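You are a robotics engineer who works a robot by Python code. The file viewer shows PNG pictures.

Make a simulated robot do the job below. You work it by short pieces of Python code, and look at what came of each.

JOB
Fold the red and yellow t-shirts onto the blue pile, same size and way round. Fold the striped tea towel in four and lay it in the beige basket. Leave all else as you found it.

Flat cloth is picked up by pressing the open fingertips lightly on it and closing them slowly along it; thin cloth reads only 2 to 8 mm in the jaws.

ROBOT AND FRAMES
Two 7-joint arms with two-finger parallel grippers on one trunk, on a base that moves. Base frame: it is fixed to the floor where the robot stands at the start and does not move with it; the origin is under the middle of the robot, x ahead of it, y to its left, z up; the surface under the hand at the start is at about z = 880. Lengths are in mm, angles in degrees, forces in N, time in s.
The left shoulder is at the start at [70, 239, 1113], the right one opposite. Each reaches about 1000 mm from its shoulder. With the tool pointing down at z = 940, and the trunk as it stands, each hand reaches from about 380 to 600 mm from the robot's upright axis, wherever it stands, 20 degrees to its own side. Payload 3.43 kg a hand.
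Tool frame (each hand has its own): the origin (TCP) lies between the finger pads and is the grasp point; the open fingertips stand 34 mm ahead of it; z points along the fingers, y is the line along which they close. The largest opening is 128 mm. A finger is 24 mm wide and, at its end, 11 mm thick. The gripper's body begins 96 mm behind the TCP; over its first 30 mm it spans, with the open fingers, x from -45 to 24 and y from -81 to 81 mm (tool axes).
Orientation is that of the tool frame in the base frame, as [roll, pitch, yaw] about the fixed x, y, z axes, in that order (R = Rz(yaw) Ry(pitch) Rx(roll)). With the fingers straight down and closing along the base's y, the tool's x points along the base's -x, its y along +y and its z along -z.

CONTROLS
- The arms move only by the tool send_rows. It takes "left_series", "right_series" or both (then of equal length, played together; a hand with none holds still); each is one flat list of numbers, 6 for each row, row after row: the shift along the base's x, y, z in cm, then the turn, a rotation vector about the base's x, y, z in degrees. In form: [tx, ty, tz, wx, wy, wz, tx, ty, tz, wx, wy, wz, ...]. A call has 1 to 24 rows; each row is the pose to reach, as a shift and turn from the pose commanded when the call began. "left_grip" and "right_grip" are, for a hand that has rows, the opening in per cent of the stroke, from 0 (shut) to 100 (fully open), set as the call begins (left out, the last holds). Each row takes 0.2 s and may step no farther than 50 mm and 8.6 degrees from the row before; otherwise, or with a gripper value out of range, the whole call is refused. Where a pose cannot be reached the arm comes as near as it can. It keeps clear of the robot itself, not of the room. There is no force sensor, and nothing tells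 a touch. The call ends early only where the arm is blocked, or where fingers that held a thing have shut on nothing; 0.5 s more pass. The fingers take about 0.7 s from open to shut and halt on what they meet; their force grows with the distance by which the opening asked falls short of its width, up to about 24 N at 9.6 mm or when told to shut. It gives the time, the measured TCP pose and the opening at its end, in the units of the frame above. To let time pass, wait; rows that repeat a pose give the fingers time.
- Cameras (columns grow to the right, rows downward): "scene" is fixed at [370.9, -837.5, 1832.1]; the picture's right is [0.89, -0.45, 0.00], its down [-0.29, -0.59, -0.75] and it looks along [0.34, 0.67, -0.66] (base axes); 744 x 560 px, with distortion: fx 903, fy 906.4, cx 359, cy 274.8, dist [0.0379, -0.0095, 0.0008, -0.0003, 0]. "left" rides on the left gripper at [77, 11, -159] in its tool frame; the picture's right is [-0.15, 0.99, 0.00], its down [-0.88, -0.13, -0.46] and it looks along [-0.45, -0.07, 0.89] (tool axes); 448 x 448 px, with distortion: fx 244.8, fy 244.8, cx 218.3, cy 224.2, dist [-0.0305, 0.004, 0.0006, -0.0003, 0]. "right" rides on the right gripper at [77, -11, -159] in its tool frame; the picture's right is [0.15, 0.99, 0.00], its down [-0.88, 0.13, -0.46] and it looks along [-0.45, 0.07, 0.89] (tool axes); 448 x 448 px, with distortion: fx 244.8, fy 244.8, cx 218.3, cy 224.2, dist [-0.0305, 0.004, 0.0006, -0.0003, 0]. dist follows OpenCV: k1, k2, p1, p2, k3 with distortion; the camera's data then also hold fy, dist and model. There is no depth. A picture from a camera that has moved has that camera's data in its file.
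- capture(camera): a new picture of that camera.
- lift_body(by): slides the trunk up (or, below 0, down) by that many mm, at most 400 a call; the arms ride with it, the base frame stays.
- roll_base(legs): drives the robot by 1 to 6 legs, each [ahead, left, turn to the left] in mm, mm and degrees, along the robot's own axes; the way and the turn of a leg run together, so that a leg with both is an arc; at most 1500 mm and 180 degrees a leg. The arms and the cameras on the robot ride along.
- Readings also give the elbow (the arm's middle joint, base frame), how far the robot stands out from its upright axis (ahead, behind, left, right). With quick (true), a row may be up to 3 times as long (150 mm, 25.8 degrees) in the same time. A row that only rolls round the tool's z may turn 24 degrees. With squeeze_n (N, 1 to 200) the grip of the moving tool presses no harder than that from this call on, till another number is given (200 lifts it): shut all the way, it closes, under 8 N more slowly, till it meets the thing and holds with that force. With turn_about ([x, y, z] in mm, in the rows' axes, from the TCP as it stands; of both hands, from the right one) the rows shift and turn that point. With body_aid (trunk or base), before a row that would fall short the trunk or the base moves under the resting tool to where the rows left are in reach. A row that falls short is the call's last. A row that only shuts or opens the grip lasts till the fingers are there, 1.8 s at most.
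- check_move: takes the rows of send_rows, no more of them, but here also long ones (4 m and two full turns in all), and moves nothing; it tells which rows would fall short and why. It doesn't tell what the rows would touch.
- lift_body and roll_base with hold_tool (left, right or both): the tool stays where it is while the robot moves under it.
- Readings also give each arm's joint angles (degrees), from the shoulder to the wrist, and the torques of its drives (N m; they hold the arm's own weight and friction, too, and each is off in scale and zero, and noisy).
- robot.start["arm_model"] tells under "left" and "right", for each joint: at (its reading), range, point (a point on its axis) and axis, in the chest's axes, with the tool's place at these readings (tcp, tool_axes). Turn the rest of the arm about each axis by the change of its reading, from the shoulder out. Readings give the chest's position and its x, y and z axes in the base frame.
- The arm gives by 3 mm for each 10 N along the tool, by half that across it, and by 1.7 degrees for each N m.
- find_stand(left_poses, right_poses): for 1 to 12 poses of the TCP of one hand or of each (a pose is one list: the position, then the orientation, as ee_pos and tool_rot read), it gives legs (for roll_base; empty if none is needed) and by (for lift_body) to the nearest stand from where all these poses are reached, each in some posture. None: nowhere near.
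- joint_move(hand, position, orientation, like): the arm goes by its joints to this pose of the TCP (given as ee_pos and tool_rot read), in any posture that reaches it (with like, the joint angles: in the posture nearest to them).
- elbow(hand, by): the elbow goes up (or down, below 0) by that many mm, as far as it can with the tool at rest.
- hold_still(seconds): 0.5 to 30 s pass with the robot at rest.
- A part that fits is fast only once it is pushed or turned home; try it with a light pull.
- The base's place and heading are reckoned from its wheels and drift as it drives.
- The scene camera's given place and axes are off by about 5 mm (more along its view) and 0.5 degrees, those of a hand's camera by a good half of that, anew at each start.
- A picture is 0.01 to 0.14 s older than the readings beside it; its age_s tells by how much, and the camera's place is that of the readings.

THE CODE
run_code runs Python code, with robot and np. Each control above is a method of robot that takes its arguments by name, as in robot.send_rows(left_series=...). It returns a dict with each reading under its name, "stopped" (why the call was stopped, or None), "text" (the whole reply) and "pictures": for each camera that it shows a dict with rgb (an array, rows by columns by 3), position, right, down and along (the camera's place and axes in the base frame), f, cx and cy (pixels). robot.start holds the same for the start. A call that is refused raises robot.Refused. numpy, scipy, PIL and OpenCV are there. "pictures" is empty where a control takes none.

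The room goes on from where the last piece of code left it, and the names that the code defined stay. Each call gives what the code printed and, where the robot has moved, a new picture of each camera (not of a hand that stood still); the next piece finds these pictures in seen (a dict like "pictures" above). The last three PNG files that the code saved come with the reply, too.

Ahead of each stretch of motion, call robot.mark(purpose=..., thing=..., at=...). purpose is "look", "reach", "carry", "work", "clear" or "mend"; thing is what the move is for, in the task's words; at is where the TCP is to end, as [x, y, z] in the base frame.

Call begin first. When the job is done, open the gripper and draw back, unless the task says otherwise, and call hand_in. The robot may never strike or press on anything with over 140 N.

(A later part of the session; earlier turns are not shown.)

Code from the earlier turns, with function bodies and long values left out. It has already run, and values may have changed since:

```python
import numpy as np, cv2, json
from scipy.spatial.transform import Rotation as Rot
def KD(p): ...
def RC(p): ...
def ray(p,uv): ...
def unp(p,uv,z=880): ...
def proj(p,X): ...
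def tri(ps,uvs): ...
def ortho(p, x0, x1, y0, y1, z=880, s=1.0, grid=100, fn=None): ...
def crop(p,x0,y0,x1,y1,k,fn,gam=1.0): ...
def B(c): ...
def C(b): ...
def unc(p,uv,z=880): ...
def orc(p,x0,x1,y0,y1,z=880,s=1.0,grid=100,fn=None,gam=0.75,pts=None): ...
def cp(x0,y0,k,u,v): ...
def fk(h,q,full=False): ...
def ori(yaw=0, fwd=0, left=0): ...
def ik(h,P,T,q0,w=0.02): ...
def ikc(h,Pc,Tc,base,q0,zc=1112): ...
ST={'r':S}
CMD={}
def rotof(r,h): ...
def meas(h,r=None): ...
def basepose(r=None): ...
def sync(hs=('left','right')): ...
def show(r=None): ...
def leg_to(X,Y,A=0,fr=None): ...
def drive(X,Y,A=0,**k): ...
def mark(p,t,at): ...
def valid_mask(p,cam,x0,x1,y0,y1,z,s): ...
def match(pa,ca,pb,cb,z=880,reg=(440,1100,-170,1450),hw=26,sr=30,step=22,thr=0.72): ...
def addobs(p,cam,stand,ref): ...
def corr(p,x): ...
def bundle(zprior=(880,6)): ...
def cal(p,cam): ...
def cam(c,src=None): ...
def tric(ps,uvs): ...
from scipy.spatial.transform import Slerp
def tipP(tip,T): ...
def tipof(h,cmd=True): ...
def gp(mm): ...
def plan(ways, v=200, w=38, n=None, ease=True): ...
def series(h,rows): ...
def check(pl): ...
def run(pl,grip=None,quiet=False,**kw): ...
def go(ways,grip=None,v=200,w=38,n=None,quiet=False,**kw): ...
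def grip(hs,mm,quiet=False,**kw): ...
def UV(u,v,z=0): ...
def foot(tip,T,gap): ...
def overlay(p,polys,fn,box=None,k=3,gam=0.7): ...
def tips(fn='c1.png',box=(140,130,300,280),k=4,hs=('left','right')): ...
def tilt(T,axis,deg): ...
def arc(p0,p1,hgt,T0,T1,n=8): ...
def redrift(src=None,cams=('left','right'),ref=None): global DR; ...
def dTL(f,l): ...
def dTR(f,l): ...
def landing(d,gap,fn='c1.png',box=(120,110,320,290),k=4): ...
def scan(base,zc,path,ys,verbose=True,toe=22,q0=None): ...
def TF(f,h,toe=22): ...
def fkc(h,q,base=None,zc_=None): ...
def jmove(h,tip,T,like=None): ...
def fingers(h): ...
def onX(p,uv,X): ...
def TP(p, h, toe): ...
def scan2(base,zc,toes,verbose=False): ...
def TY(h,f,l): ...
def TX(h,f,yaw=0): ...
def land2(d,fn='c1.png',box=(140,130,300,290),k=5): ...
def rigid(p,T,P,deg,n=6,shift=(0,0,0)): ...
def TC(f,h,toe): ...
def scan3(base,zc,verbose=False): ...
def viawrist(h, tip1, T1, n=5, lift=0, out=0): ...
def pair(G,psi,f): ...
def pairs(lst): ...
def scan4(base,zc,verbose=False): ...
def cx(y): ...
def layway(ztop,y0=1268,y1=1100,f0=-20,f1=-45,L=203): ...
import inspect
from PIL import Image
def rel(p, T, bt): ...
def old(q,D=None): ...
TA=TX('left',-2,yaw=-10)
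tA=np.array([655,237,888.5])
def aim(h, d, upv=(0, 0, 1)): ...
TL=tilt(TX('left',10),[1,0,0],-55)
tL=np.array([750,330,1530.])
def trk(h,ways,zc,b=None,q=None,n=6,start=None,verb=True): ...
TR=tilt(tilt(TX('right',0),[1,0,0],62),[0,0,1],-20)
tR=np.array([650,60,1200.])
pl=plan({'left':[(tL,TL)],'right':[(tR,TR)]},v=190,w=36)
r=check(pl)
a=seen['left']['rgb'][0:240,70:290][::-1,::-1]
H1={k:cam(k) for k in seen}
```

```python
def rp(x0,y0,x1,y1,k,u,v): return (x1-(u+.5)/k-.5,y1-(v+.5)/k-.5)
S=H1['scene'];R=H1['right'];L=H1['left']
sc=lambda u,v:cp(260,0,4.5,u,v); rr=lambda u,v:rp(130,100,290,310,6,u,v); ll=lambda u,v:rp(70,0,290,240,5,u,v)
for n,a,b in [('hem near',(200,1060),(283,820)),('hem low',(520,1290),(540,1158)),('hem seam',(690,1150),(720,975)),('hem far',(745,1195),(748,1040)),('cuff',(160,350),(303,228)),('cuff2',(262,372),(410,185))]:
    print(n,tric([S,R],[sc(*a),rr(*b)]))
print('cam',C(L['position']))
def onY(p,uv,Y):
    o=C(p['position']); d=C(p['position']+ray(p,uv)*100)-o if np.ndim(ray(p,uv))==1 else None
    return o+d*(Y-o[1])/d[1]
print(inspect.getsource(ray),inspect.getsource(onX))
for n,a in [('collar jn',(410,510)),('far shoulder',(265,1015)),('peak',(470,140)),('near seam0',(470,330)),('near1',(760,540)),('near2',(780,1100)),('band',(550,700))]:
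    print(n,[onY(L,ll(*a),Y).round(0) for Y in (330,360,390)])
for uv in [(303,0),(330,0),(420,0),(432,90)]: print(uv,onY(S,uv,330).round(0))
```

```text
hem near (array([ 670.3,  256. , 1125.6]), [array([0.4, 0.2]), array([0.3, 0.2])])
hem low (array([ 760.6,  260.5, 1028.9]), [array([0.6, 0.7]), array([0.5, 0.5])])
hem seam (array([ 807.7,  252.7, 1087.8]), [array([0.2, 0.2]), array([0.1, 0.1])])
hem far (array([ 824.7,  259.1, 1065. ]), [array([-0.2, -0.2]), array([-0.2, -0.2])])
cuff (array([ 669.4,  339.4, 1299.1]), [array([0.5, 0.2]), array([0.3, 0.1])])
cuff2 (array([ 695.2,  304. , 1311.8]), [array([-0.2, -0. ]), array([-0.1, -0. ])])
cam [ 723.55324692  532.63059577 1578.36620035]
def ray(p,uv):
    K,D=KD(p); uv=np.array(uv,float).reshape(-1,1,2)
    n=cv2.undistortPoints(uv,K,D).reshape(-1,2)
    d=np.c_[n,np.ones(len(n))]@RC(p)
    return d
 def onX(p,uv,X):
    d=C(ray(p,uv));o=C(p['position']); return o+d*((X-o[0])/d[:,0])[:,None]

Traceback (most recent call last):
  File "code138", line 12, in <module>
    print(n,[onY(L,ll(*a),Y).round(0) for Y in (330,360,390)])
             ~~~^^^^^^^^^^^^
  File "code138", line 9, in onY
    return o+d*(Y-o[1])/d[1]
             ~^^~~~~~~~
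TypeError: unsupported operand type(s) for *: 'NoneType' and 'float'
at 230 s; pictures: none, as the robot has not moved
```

```python
def onY(p,uv,Y):
    d=C(ray(p,uv))[0];o=C(p['position']); return o+d*(Y-o[1])/d[1]
for n,a in [('collar jn',(410,510)),('far shoulder',(265,1015)),('peak',(470,140)),('near seam0',(470,330)),('near1',(760,540)),('near2',(780,1100)),('band',(550,700))]:
    print(n,[onY(L,ll(*a),Y).round(0) for Y in (330,360,390)])
for uv in [(303,0),(330,0),(420,0),(432,90),(425,105)]: print(uv,onY(S,uv,330).round(0))
a=seen['left']['rgb'][0:240,70:290][::-1,::-1].astype(np.float32); g=a.sum(2); hp=g/cv2.GaussianBlur(g,(0,0),5)
Image.fromarray(np.clip((hp-1)*500+128,0,255).astype(np.uint8)).resize((220*5,240*5),Image.BICUBIC).save('c3.png')
```

```text
collar jn [array([ 750.,  330., 1470.]), array([ 746.,  360., 1486.]), array([ 742.,  390., 1502.])]
far shoulder [array([ 801.,  330., 1369.]), array([ 789.,  360., 1400.]), array([ 778.,  390., 1431.])]
peak [array([ 725.,  330., 1534.]), array([ 725.,  360., 1540.]), array([ 725.,  390., 1547.])]
near seam0 [array([ 732.,  330., 1501.]), array([ 731.,  360., 1512.]), array([ 730.,  390., 1524.])]
near1 [array([ 690.,  330., 1452.]), array([ 695.,  360., 1471.]), array([ 700.,  390., 1489.])]
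near2 [array([ 705.,  330., 1332.]), array([ 708.,  360., 1369.]), array([ 711.,  390., 1405.])]
band [array([ 732.,  330., 1428.]), array([ 731.,  360., 1450.]), array([ 730.,  390., 1472.])]
(303, 0) [ 683.  330. 1399.]
(330, 0) [ 713.  330. 1398.]
(420, 0) [ 813.  330. 1395.]
(432, 90) [ 832.  330. 1281.]
(425, 105) [ 825.  330. 1261.]
at 230 s; pictures: c3.png
```

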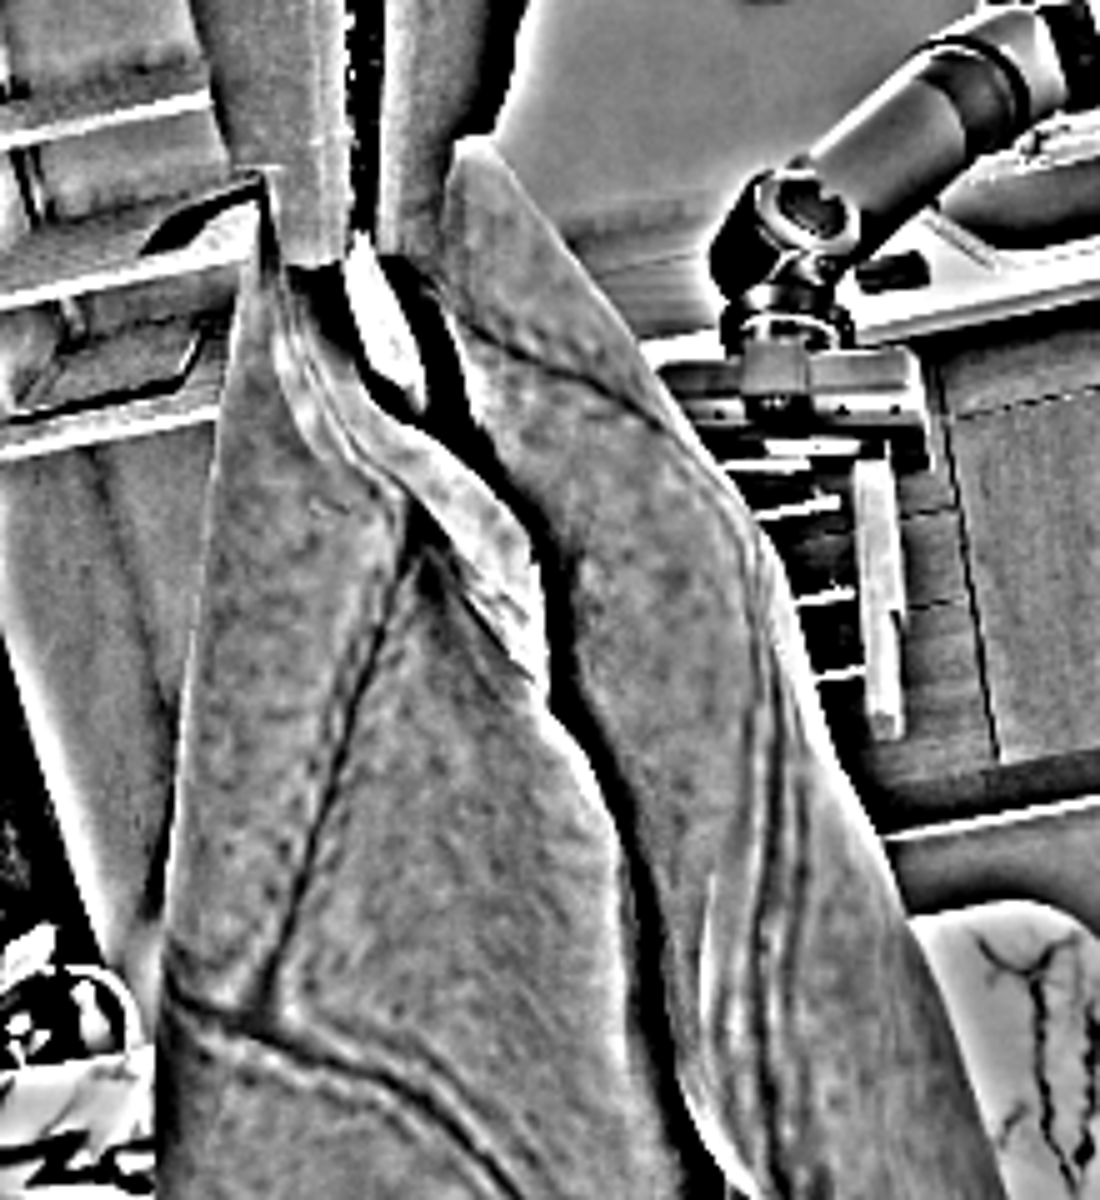

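```python
TL2=tilt(TL,[0,0,1],58); tL2=np.array([760,330,1415.])
TR2=tilt(tilt(TX('right',0),[1,0,0],72),[0,0,1],-32); d=TR2[:,2]; print(d.round(2))
sh=np.array([716,288,1345.]); tR2=sh-115*d
trk('left',[(tL2,TL2)],1399); trk('right',[(tR2,TR2)],1399)
pl=plan({'left':[(tL2,TL2)],'right':[(tR2,TR2)]},v=150,w=30); r=check(pl)
mark('reach','yellow t-shirt shoulder',tipP(sh,TR2))
if 'every row' in r['text']: run(pl,grip={'right':70})
```

```text
[ 0.5   0.81 -0.31]
left [ 760.  330. 1415.] [112.  35. -88. 122.  60. -74.  69.] 0.0 0.0 elbow [ 515.  741. 1541.]
right [ 658.  195. 1381.] [ 96.  64. -85. 134.  74. -26.  26.] 0.0 0.0 elbow [ 374. -324. 1425.]
every row is in reach
t 235.2 stopped None base [ 95.6 288.7  -0.7] chest z 1399.5
  left [ 732.4  340.5 1434.7] zdir [ 0.78 -0.27 -0.56] ydir [0.4  0.91 0.11] gap 2.8 q [118, 35, -94, 123, 61, -71, 72] err [-1.2  0.9  0.5]
  right [ 640.1  168.8 1391.7] zdir [ 0.5   0.81 -0.31] ydir [-0.85  0.53  0.  ] gap 70.4 q [103, 64, -92, 134, 72, -24, 30] err [-0.8  1.   0.7]
at 235 s; pictures: scene, right, left
```

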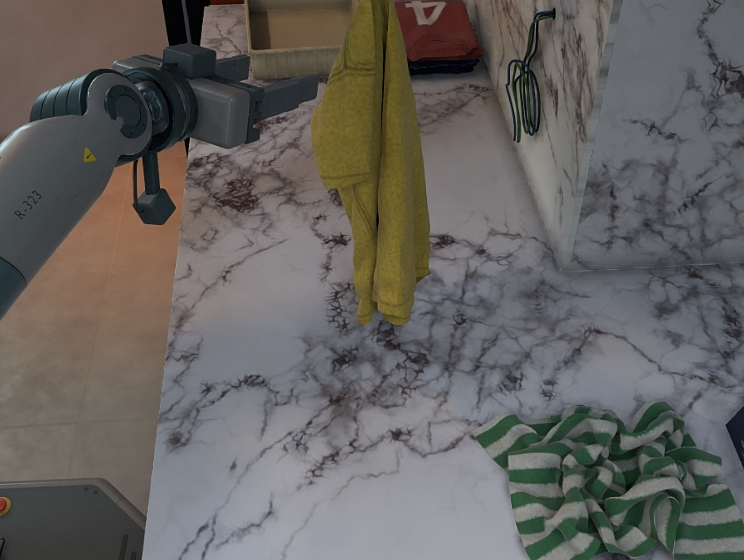

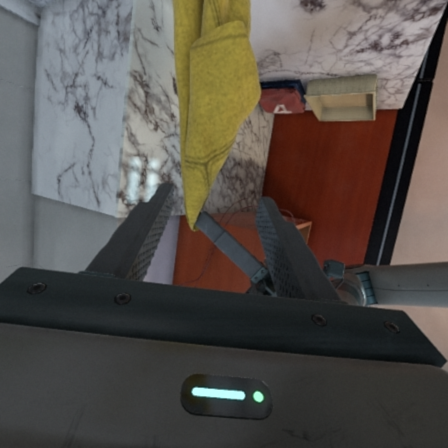

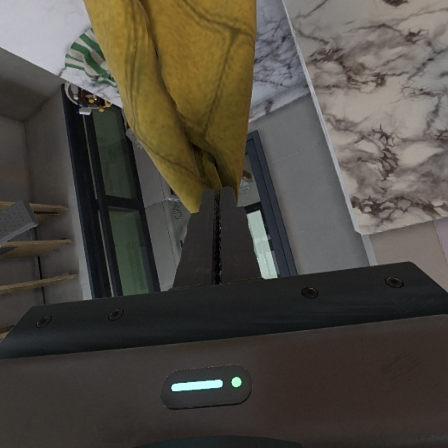

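```python
def up180(p,x0,y0,x1,y1,k,fn,gam=.7,hp=0):
    a=p['rgb'][y0:y1,x0:x1][::-1,::-1].astype(np.float32)/255
    if hp: a=np.clip(a+hp*(cv2.GaussianBlur(a,(0,0),0.6)-cv2.GaussianBlur(a,(0,0),4)),0,1)
    Image.fromarray((a**gam*255).astype(np.uint8)).resize((int((x1-x0)*k),int((y1-y0)*k)),Image.BICUBIC).save(fn)
def crh(p,x0,y0,x1,y1,k,fn,gam=.7,hp=1.5):
    a=p['rgb'][y0:y1,x0:x1].astype(np.float32)/255
    a=np.clip(a+hp*(cv2.GaussianBlur(a,(0,0),0.6)-cv2.GaussianBlur(a,(0,0),4)),0,1)
    Image.fromarray((a**gam*255).astype(np.uint8)).resize((int((x1-x0)*k),int((y1-y0)*k)),Image.BICUBIC).save(fn)
H2={k:cam(k) for k in seen}
crh(seen['scene'],290,0,450,200,6,'c1.png')
up180(seen['right'],140,0,290,250,5,'c2.png',hp=1.5)
up180(seen['left'],70,0,290,240,5,'c3.png',.6,hp=1.5)
```

```text
at 235 s; pictures: c1.png, c2.png, c3.png
```

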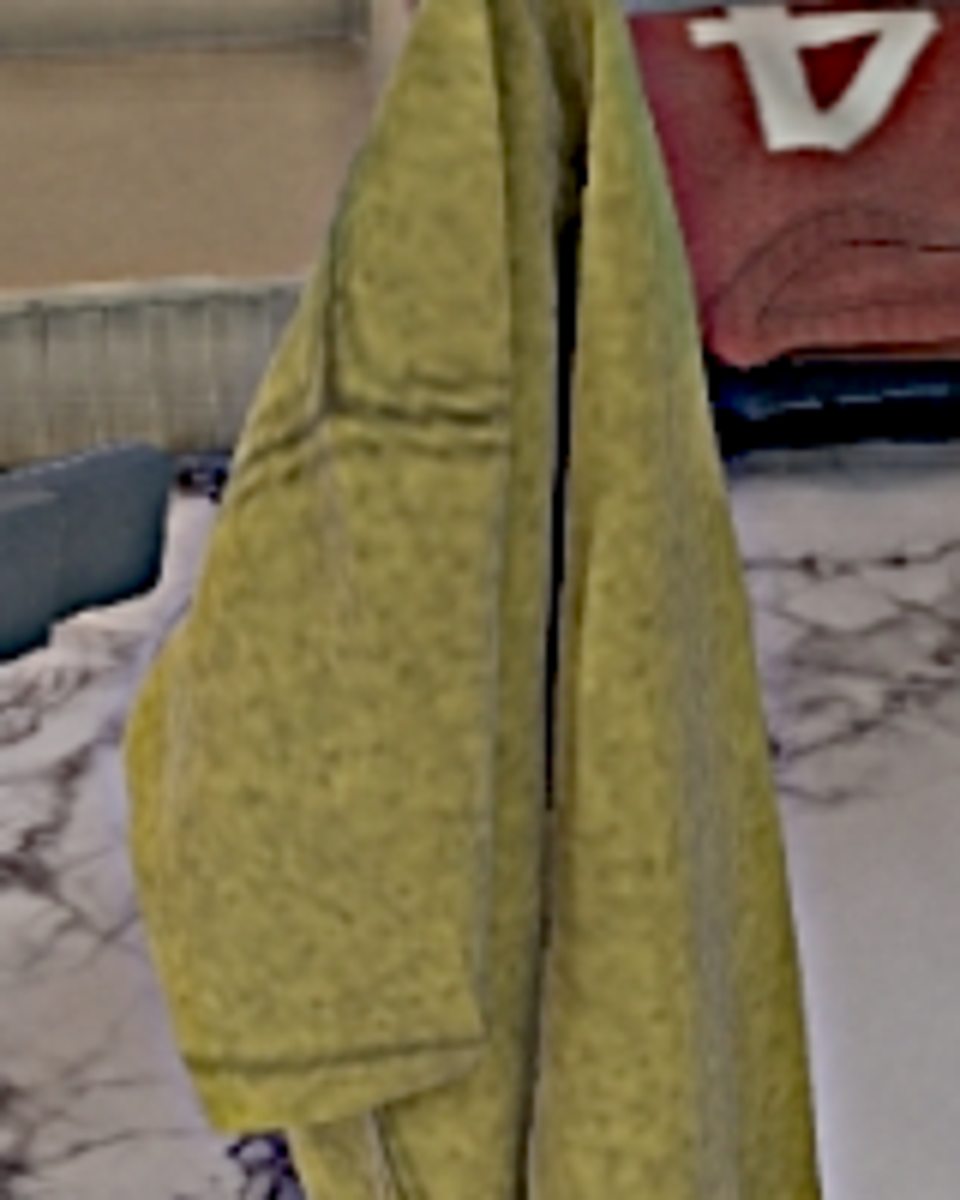

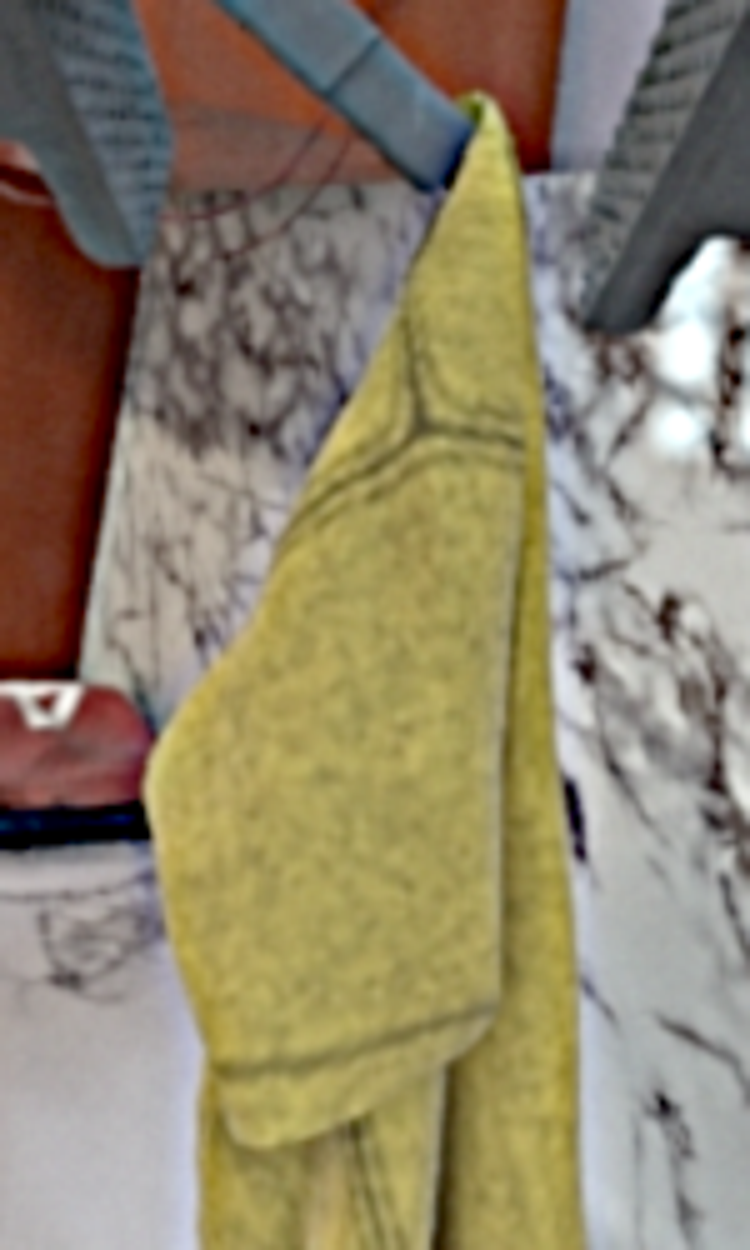

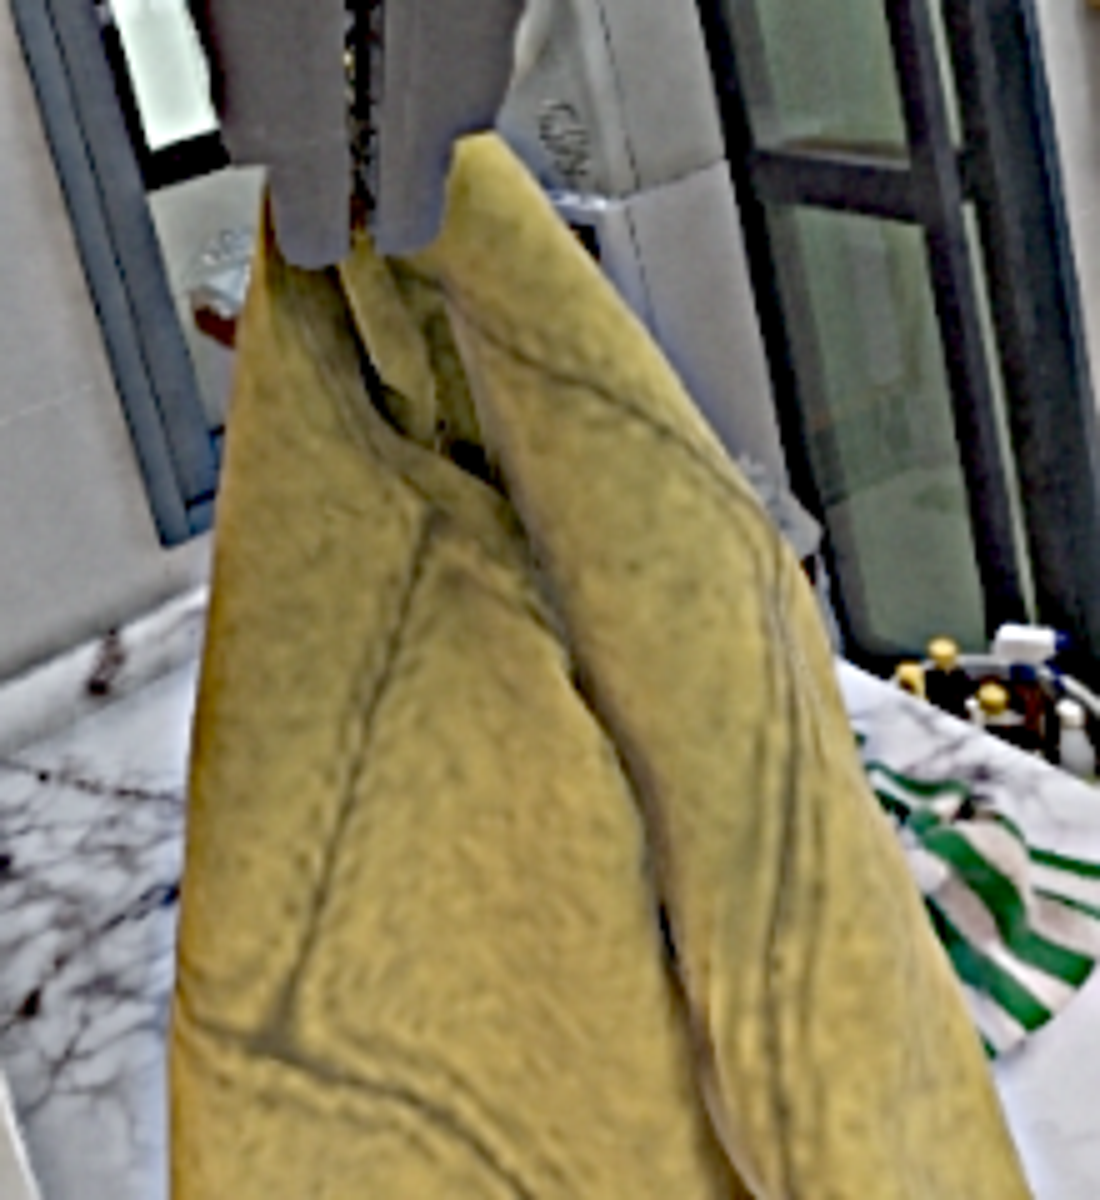

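```python
S=H2['scene'];R=H2['right'];L=H2['left']
sc=lambda u,v:cp(290,0,6,u,v); rr=lambda u,v:rp(140,0,290,250,5,u,v); ll=lambda u,v:rp(70,0,290,240,5,u,v)
pts={}
for n,a,b in [('jn',(325,410),(420,428)),('rightfold',(508,420),(524,443)),('left',(240,468),(325,500)),('seamup',(335,250),(408,320)),('cuff r',(482,1040),(492,1008)),('cuff l',(185,1062),(215,1073))]:
    X,e=tric([S,R],[sc(*a),rr(*b)]); pts[n]=X; print(n,X,e,'tool',(TR2.T@(X-tipof('right'))).round(0))
print(tric([S,R,L],[sc(325,410),rr(420,428),ll(775,545)]))
print(TR2.round(2))
```

```text
jn [ 725.1  279.4 1341.6] [array([0.3, 0.5]), array([0.3, 0.5])] tool [  4. -12. 114.]
rightfold [ 758.5  279.1 1339.4] [array([-0.2, -0.3]), array([-0.2, -0.3])] tool [  1. -41. 131.]
left [ 709.7  295.7 1320.5] [array([0.7, 1. ]), array([0.6, 0.9])] tool [ 22.   9. 126.]
seamup [ 727.5  294.3 1366.9] [array([-0.2, -0.2]), array([-0.2, -0.2])] tool [-24.  -6. 119.]
cuff r [ 752.7  259.  1213. ] [array([0.1, 0.7]), array([0.2, 0.8])] tool [127. -46. 151.]
cuff l [ 693.6  279.1 1196.5] [array([0.1, 0.6]), array([0.1, 0.8])] tool [147.  14. 142.]
(array([ 725.8,  282.7, 1340. ]), [array([0.9, 0.4]), array([ 1.4, -0.5]), array([0.2, 1.8])])
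[[-0.16 -0.85  0.5 ]
 [-0.26  0.53  0.81]
 [-0.95  0.   -0.31]]
at 235 s; pictures: none, as the robot has not moved
```

```python
tR3=tipof('right')+TR2@np.array([0,-15,139.]); print(tR3.round(0))
pl=plan({'right':[(tipof('right')+TR2@np.array([0,-14,80.]),TR2),(tR3,TR2)]},v=110); r=check(pl)
mark('reach','yellow t-shirt shoulder',tipP(tR3,TR2))
if 'every row' in r['text']: run(pl,grip=68)
```

```text
[ 741.  299. 1338.]
every row is in reach
t 238.3 stopped None base [ 95.6 288.7  -0.7] chest z 1399.2
  left [ 732.4  341.2 1434.7] zdir [ 0.78 -0.27 -0.56] ydir [0.39 0.91 0.11] gap 2.8 q [118, 35, -94, 123, 61, -71, 72] err [-1.2  1.7  0.5]
  right [ 723.1  272.8 1349.5] zdir [ 0.5   0.81 -0.31] ydir [-0.85  0.53  0.  ] gap 67.4 q [92, 45, -88, 121, 53, -27, 42] err [-0.6  0.9  1.4]
at 238 s; pictures: scene, right
```

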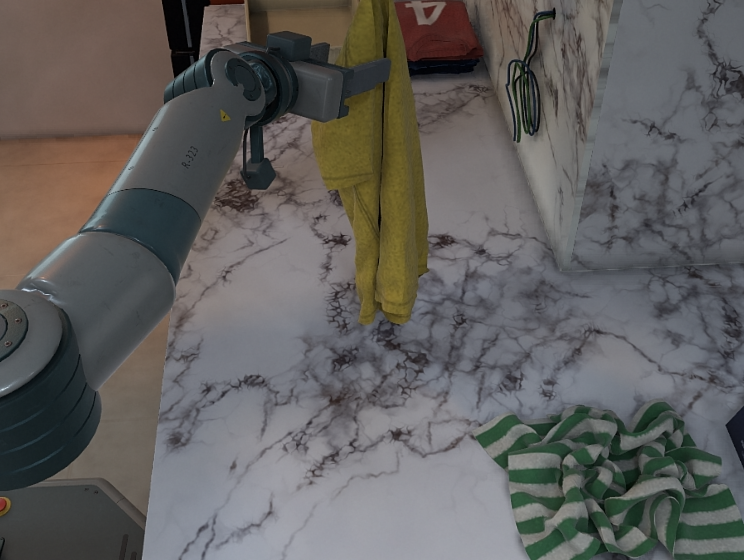

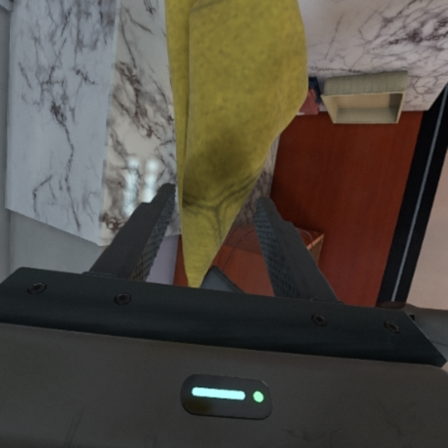

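```python
up180(seen['right'],100,60,340,300,4,'c2.png',hp=1.0)
crh(seen['scene'],270,0,450,200,5,'c1.png',hp=1)
```

```text
at 238 s; pictures: c2.png, c1.png
```

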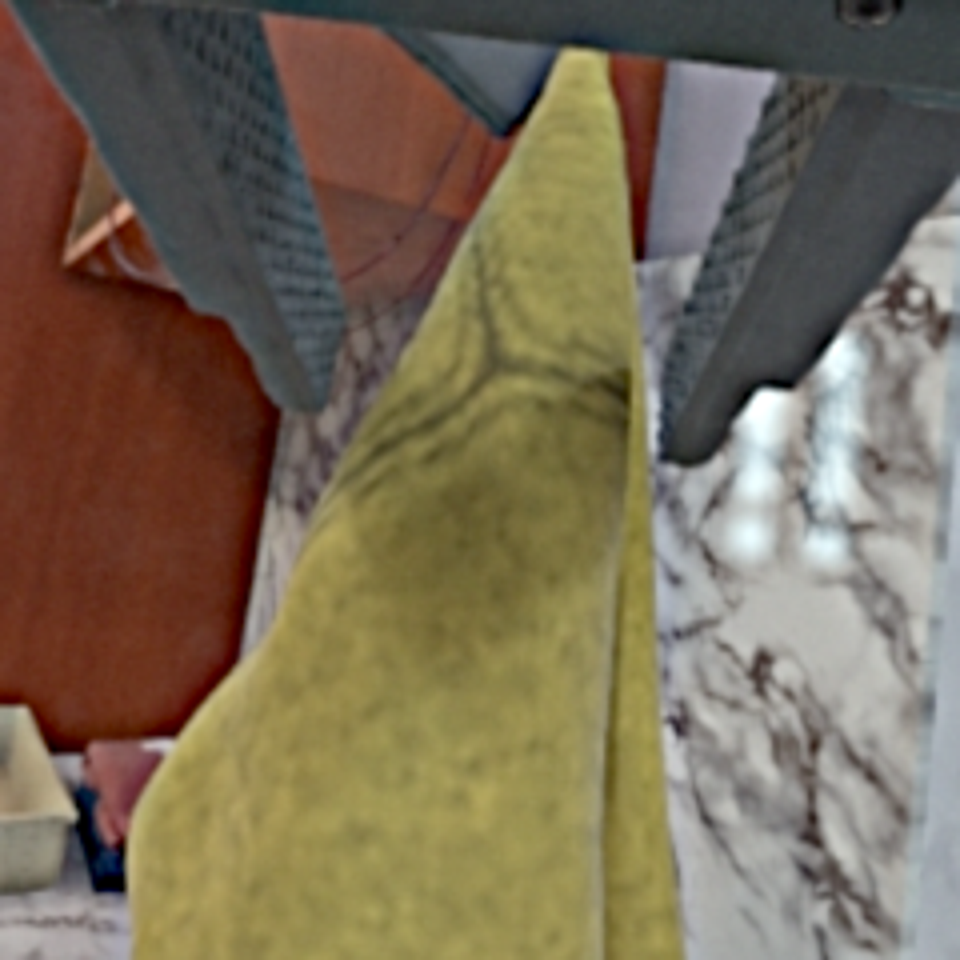

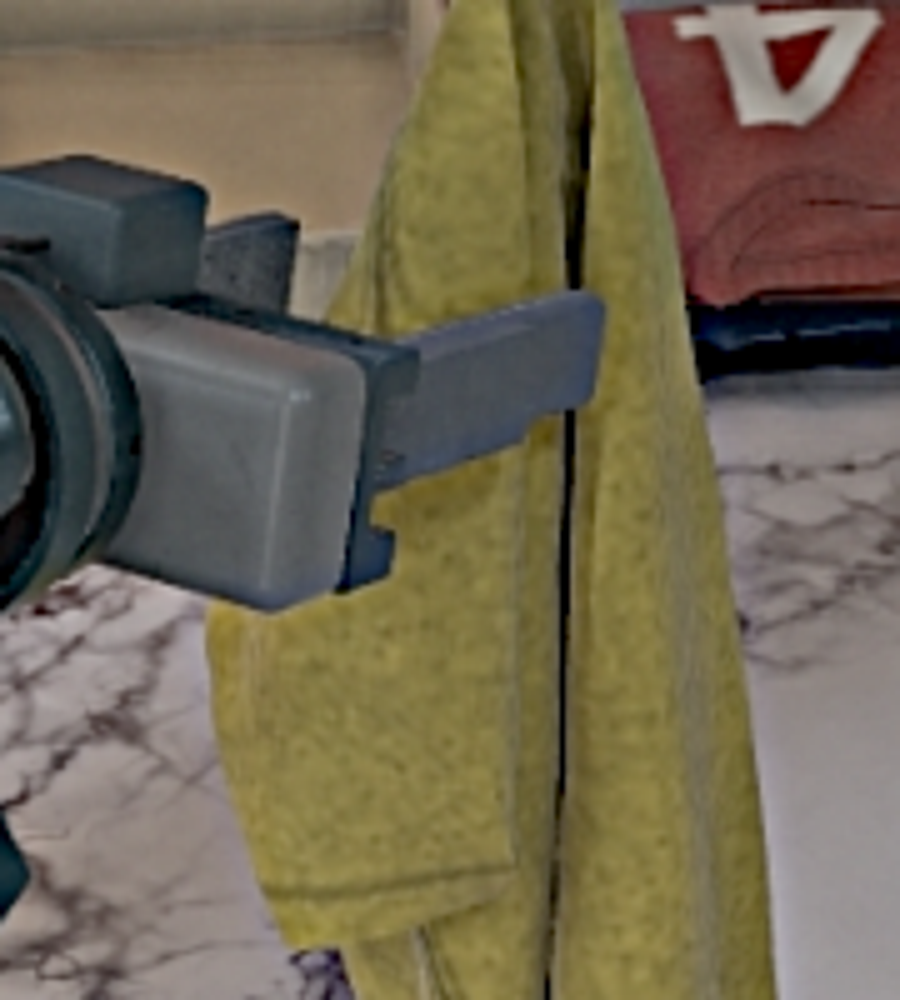

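```python
grip(['right'],0,squeeze_n=16)
```

```text
t 241.4 stopped None base [ 95.6 288.7  -0.7] chest z 1399.2
  left [ 732.6  341.3 1434.7] zdir [ 0.78 -0.27 -0.57] ydir [0.4  0.91 0.11] gap 2.8 q [118, 35, -94, 123, 61, -71, 72] err [-1.1  1.7  0.5]
  right [ 722.8  273.  1349.3] zdir [ 0.5   0.81 -0.31] ydir [-0.85  0.53  0.  ] gap 3.6 q [92, 45, -88, 121, 53, -27, 42] err [-0.9  1.1  1.2]
at 241 s; pictures: scene, right
```

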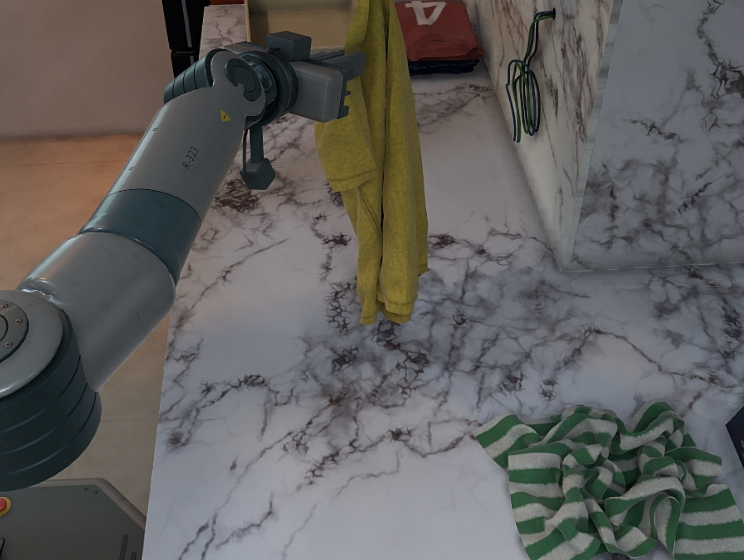

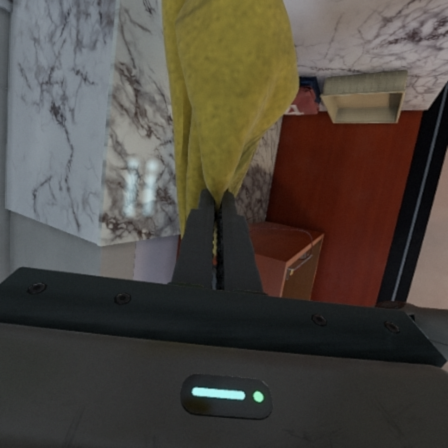

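```python
up180(seen['right'],100,60,340,300,4,'c2.png',hp=1.0)
crh(seen['scene'],270,0,450,200,5,'c1.png',hp=1)
q=robot.capture(camera='left')['pictures']['left']; up180(q,70,0,290,240,4,'c3.png',.6,hp=1.5)
```

```text
at 243 s; pictures: c2.png, c1.png, c3.png
```

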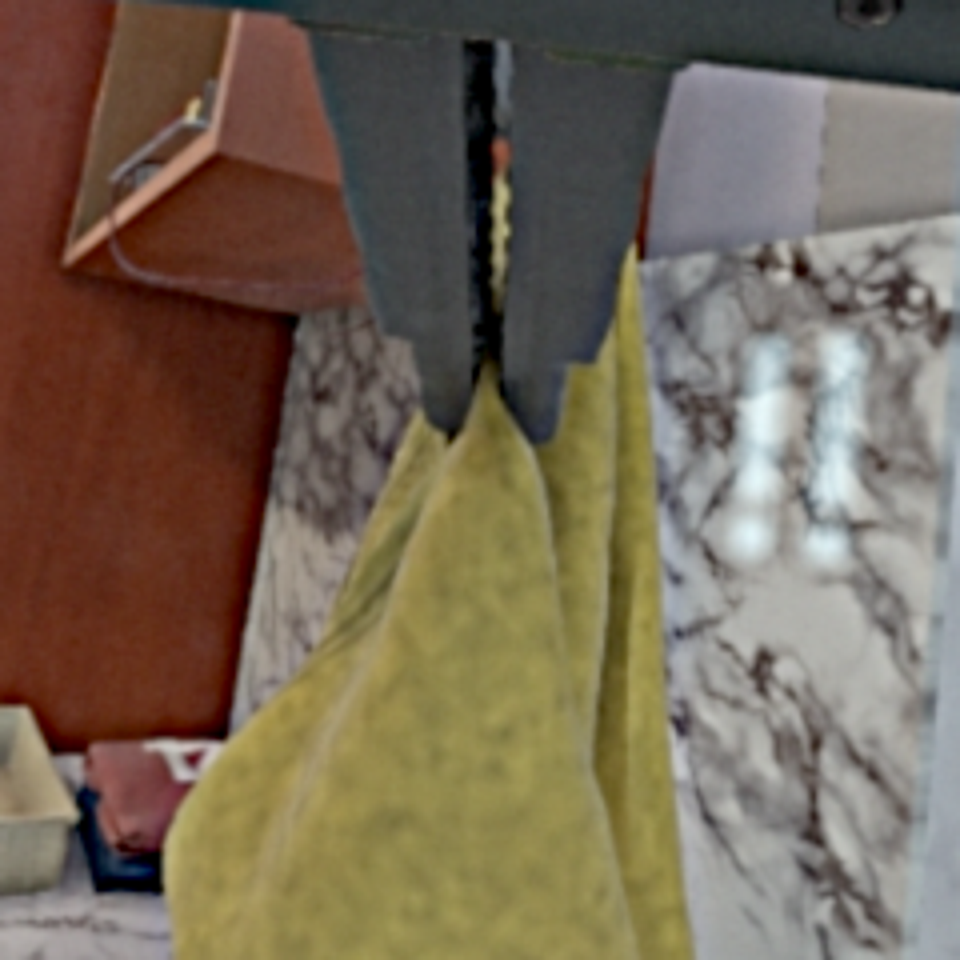

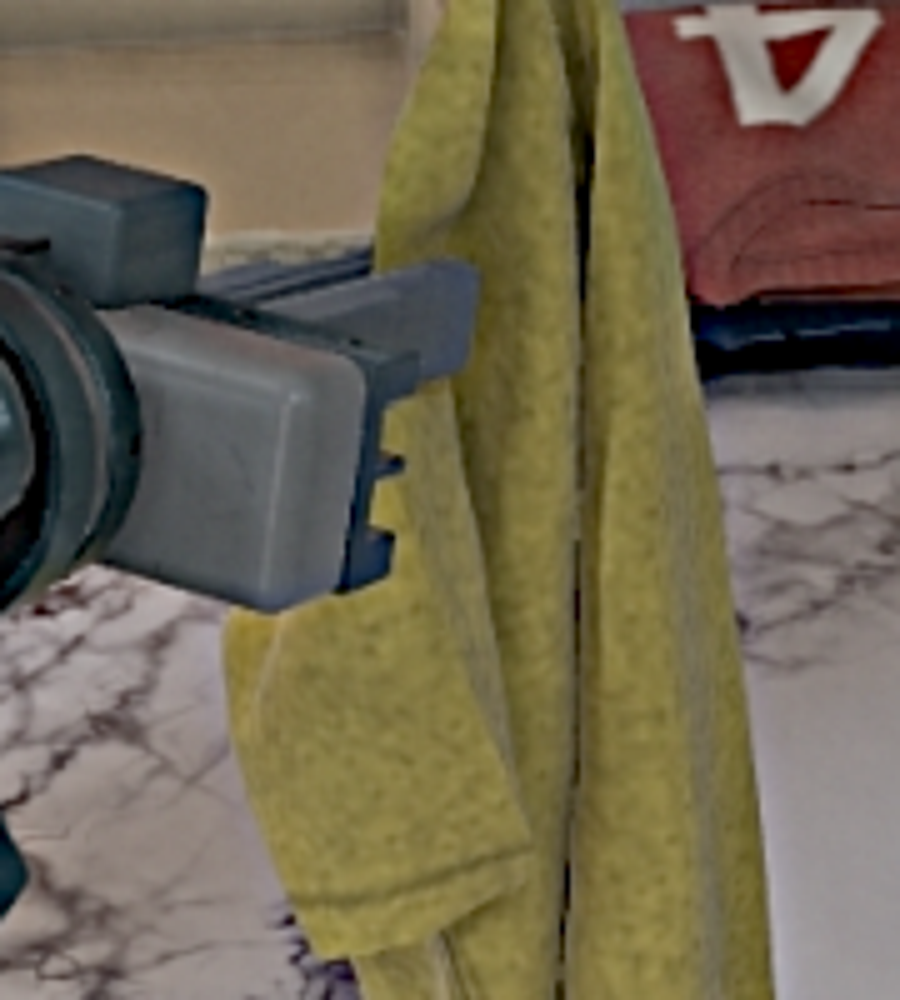

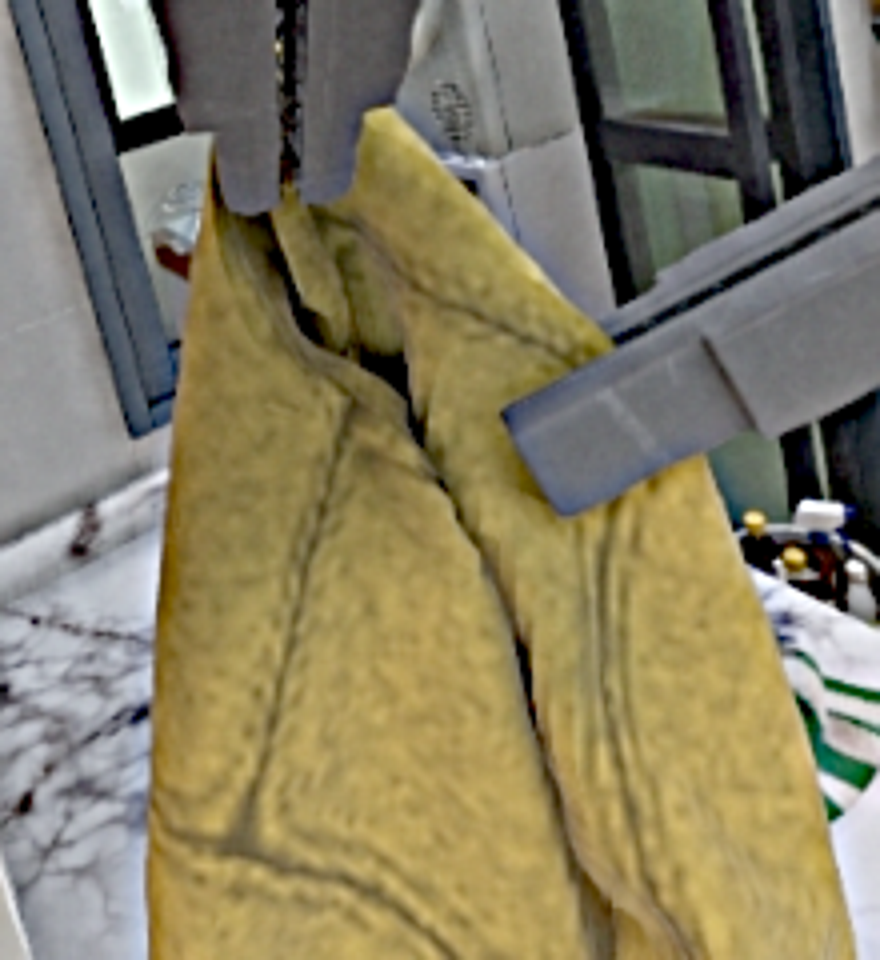

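```python
TR3=tilt(tilt(TX('right',0),[1,0,0],52),[0,0,1],-12); tR4=np.array([725,295,1520.])
TL3=tilt(tilt(TX('left',0),[1,0,0],-72),[0,0,1],28); tL3=np.array([655,480,1270.])
def mid(Ta,Tb,s): return Slerp([0,1],Rot.from_matrix(np.array([Ta,Tb])))(s).as_matrix()
W={'left':[((725,385,1435),mid(TL2,TL3,.25)),((690,470,1375),mid(TL2,TL3,.65)),(tL3,TL3)],
   'right':[((738,292,1375),mid(TR2,TR3,.2)),((730,292,1465),mid(TR2,TR3,.7)),(tR4,TR3)]}
for h in W: trk(h,W[h],1399)
pl=plan(W,v=140,w=30); r=check(pl)
mark('reach','yellow t-shirt other shoulder',tipP((720,350,1240),TL3))
if 'every row' in r['text']: run(pl,grip={'left':68,'right':0},squeeze_n=200)
```

```text
left [ 725  385 1435] [117.  50. -92. 129.  66. -58.  59.] 0.0 0.0 elbow [ 442.  831. 1537.]
left [ 690  470 1375] [108.  72. -96. 131.  82. -32.  21.] 0.0 0.0 elbow [ 327.  925. 1447.]
left [ 655.  480. 1270.] [ 83.  78. -90. 127. 127. -18. -45.] 0.0 0.0 elbow [ 291.  940. 1384.]
right [ 738  292 1375] [104.  45. -96. 117.  79. -23.  22.] 0.0 0.0 elbow [ 477. -235. 1475.]
right [ 730  292 1465] [108.  40. -84. 102. 116. -47. -10.] 0.0 0.0 elbow [ 491. -204. 1514.]
right [ 725.  295. 1520.] [112.  34. -80.  90. 125. -62. -18.] 0.0 0.0 elbow [ 503. -167. 1549.]
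every row is in reach
t 246.3 stopped None base [ 95.6 288.7  -0.7] chest z 1398.8
  left [ 638.9  509.5 1281.6] zdir [ 0.45 -0.84 -0.31] ydir [0.88 0.48 0.  ] gap 68.3 q [85, 79, -92, 128, 126, -18, -44] err [-0.9  0.9  1.1]
  right [ 719.3  269.7 1541.9] zdir [ 0.16  0.77 -0.62] ydir [-0.98  0.2  -0.  ] gap 3.6 q [115, 34, -83, 90, 128, -60, -19] err [-0.2  0.9  1. ]
at 246 s; pictures: scene, right, left
```

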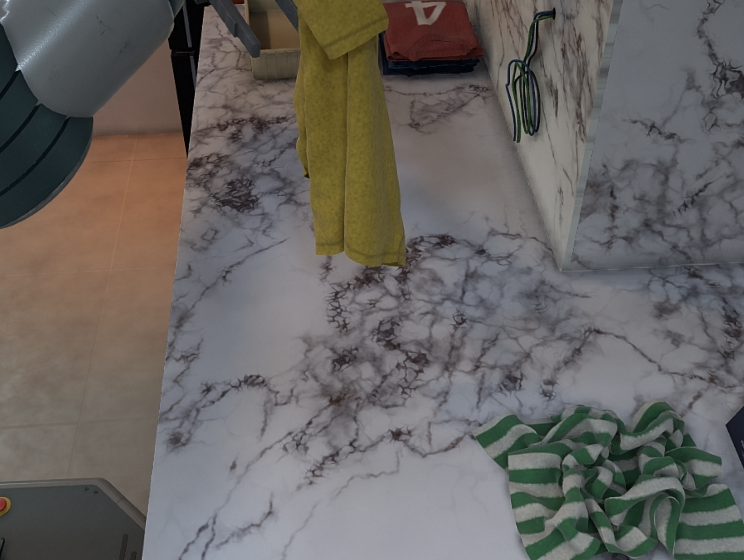

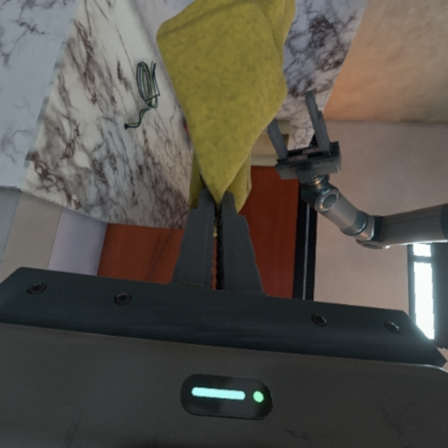

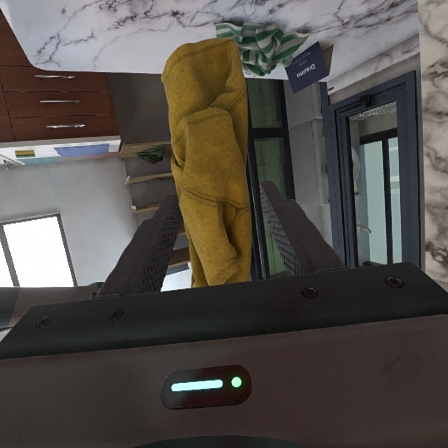

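```python
H3={k:cam(k) for k in seen}
up180(seen['left'],140,30,280,295,5,'c1.png',.6,hp=1.5)
crh(seen['scene'],270,0,430,280,4,'c2.png',hp=1.5)
```

```text
at 246 s; pictures: c1.png, c2.png
```

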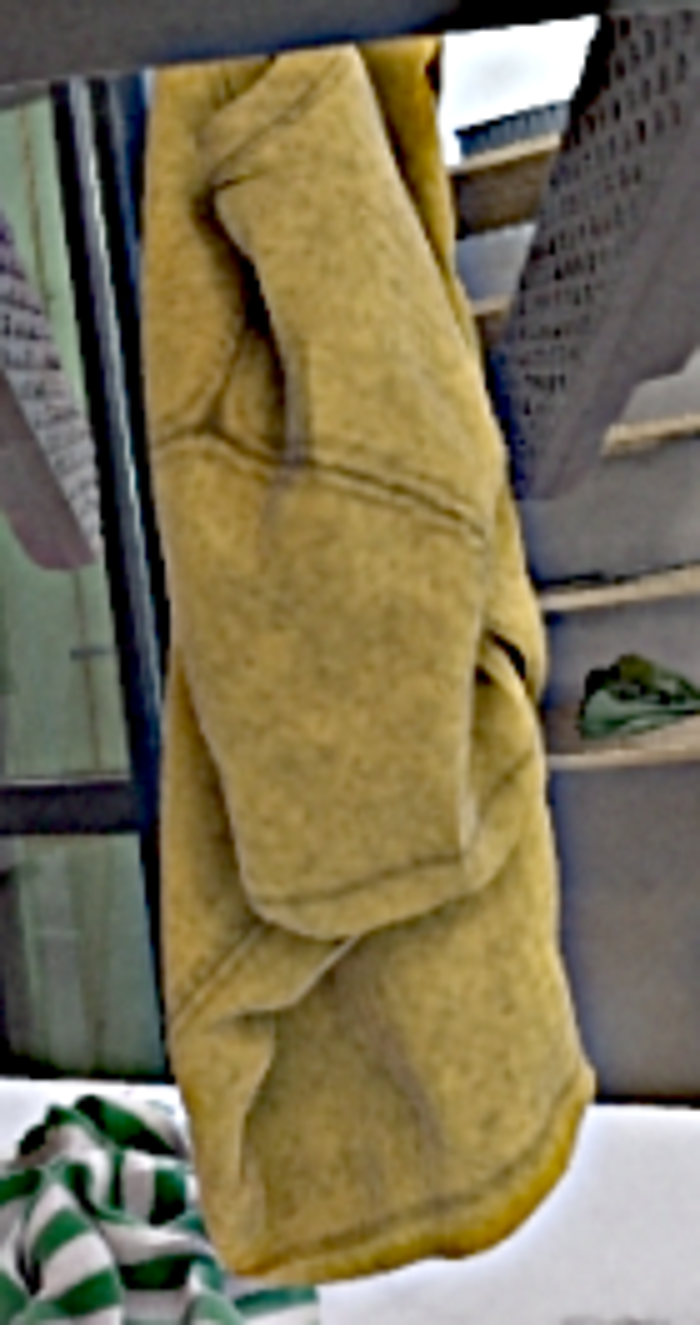

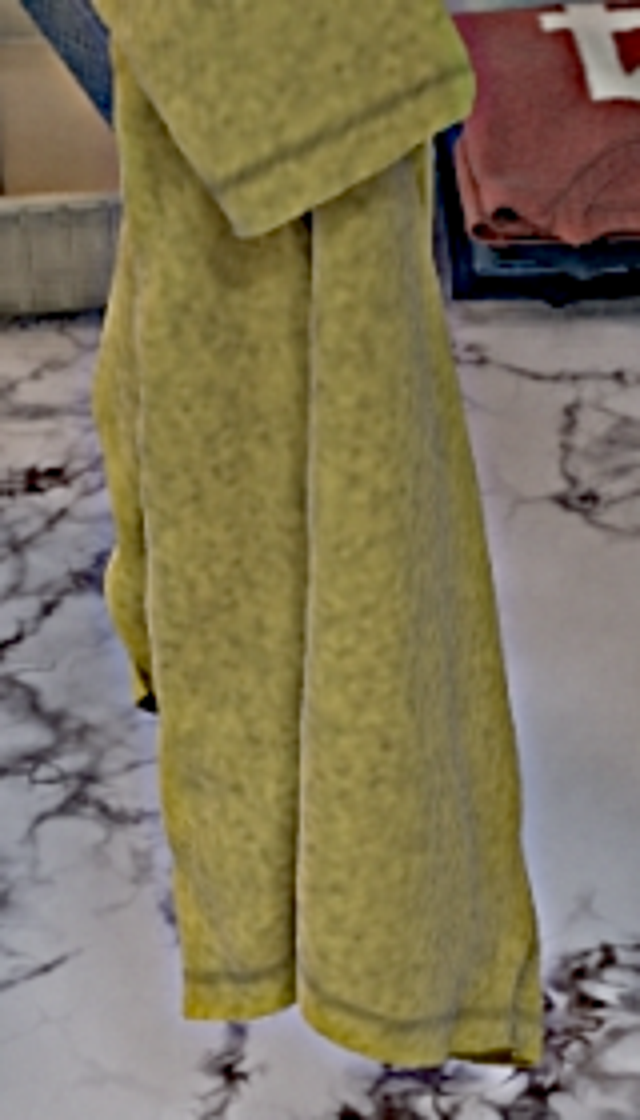

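```python
L=H3['left'];S=H3['scene']; ll=lambda u,v:rp(140,30,280,295,5,u,v); sc=lambda u,v:cp(270,0,4,u,v)
print(C(L['position']))
for n,a in [('jn',(212,425)),('l',(152,450)),('r',(487,537)),('hps',(215,185)),('cuffr',(465,858)),('cuffl',(255,903))]:
    print(n,[onY(L,ll(*a),Y).round(0) for Y in (320,340,360,380)])
print(tric([L,S],[ll(545,690),sc(95,400)]))
print(tric([L,S],[ll(593,1080),sc(185,1015)]))
print(tric([L,S],[ll(470,890),sc(135,700)]))
print(tric([L,S],[ll(545,760),sc(105,580)]))
```

```text
[ 563.88496144  668.39197238 1257.97344785]
jn [array([ 758.,  320., 1300.]), array([ 747.,  340., 1297.]), array([ 736.,  360., 1295.]), array([ 725.,  380., 1292.])]
l [array([ 782.,  320., 1295.]), array([ 770.,  340., 1293.]), array([ 757.,  360., 1291.]), array([ 745.,  380., 1289.])]
r [array([ 673.,  320., 1252.]), array([ 666.,  340., 1252.]), array([ 660.,  360., 1252.]), array([ 654.,  380., 1253.])]
hps [array([ 745.,  320., 1378.]), array([ 735.,  340., 1371.]), array([ 724.,  360., 1364.]), array([ 714.,  380., 1357.])]
cuffr [array([ 695.,  320., 1161.]), array([ 687.,  340., 1167.]), array([ 680.,  360., 1172.]), array([ 672.,  380., 1178.])]
cuffl [array([ 766.,  320., 1150.]), array([ 755.,  340., 1156.]), array([ 743.,  360., 1162.]), array([ 731.,  380., 1168.])]
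(array([ 651. ,  407.5, 1223.4]), [array([12. ,  2.5]), array([-9. ,  4.3])])
(array([ 682.6,  273.5, 1080.4]), [array([0.5, 0.1]), array([-0.5,  0.2])])
(array([ 678.2,  345.2, 1158.3]), [array([-5.4, -1.3]), array([ 5. , -2.4])])
(array([ 660.6,  352.3, 1195. ]), [array([2.9, 0.5]), array([-2.7,  1.2])])
at 246 s; pictures: none, as the robot has not moved
```

```python
TL4=tilt(tilt(TX('left',0),[1,0,0],-72),[0,0,1],-20); d=TL4[:,2]; print(d.round(2))
jB=np.array([748,348,1296.]); tL4=jB-95*d
trk('left',[(tL4,TL4)],1399)
pl=plan({'left':[(tL4,TL4)]},v=140,w=34); r=check(pl)
if 'every row' in r['text']: run(pl)
```

```text
[-0.33 -0.89 -0.31]
left [ 779.  433. 1325.] [ 86.  36. -78.  54. 154. -94. -85.] 0.0 0.0 elbow [ 538.  748. 1380.]
every row is in reach
t 250.8 stopped None base [ 95.5 288.6  -0.7] chest z 1399.2
  left [ 789.1  464.1 1337. ] zdir [-0.32 -0.9  -0.31] ydir [ 0.94 -0.34 -0.  ] gap 68.3 q [81, 36, -65, 56, 145, -95, -80] err [-0.9  0.8  1.1]
  right [ 718.1  269.  1542.2] zdir [ 0.16  0.77 -0.62] ydir [-0.98  0.21 -0.  ] gap 3.6 q [116, 34, -84, 90, 129, -60, -20] err [-1.4  0.2  1.3]
at 251 s; pictures: scene, left
```

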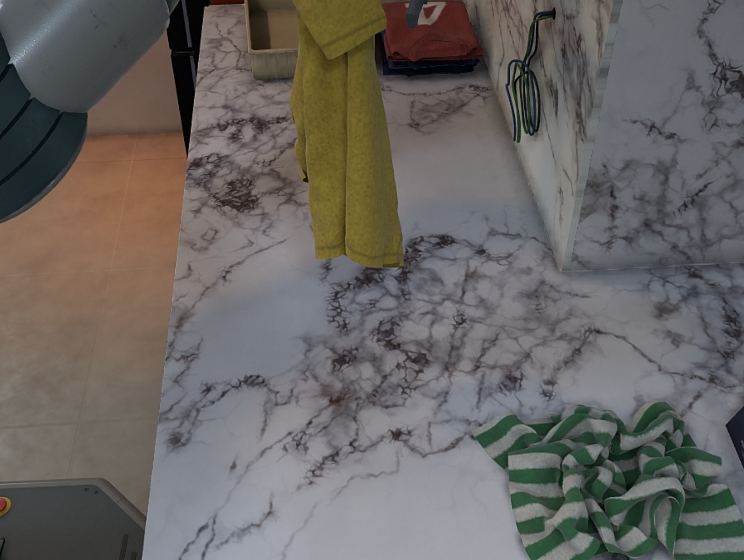

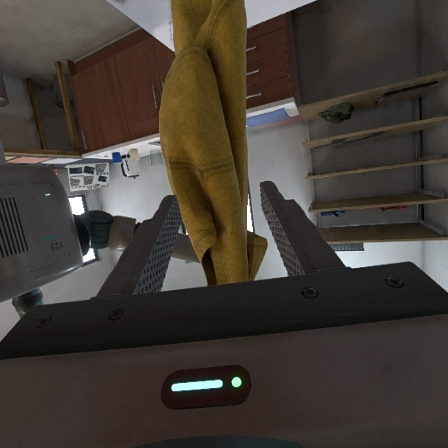

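```python
H4={k:cam(k) for k in seen}
up180(seen['left'],130,0,310,295,4.5,'c1.png',.6,hp=1.5)
```

```text
at 251 s; pictures: c1.png
```

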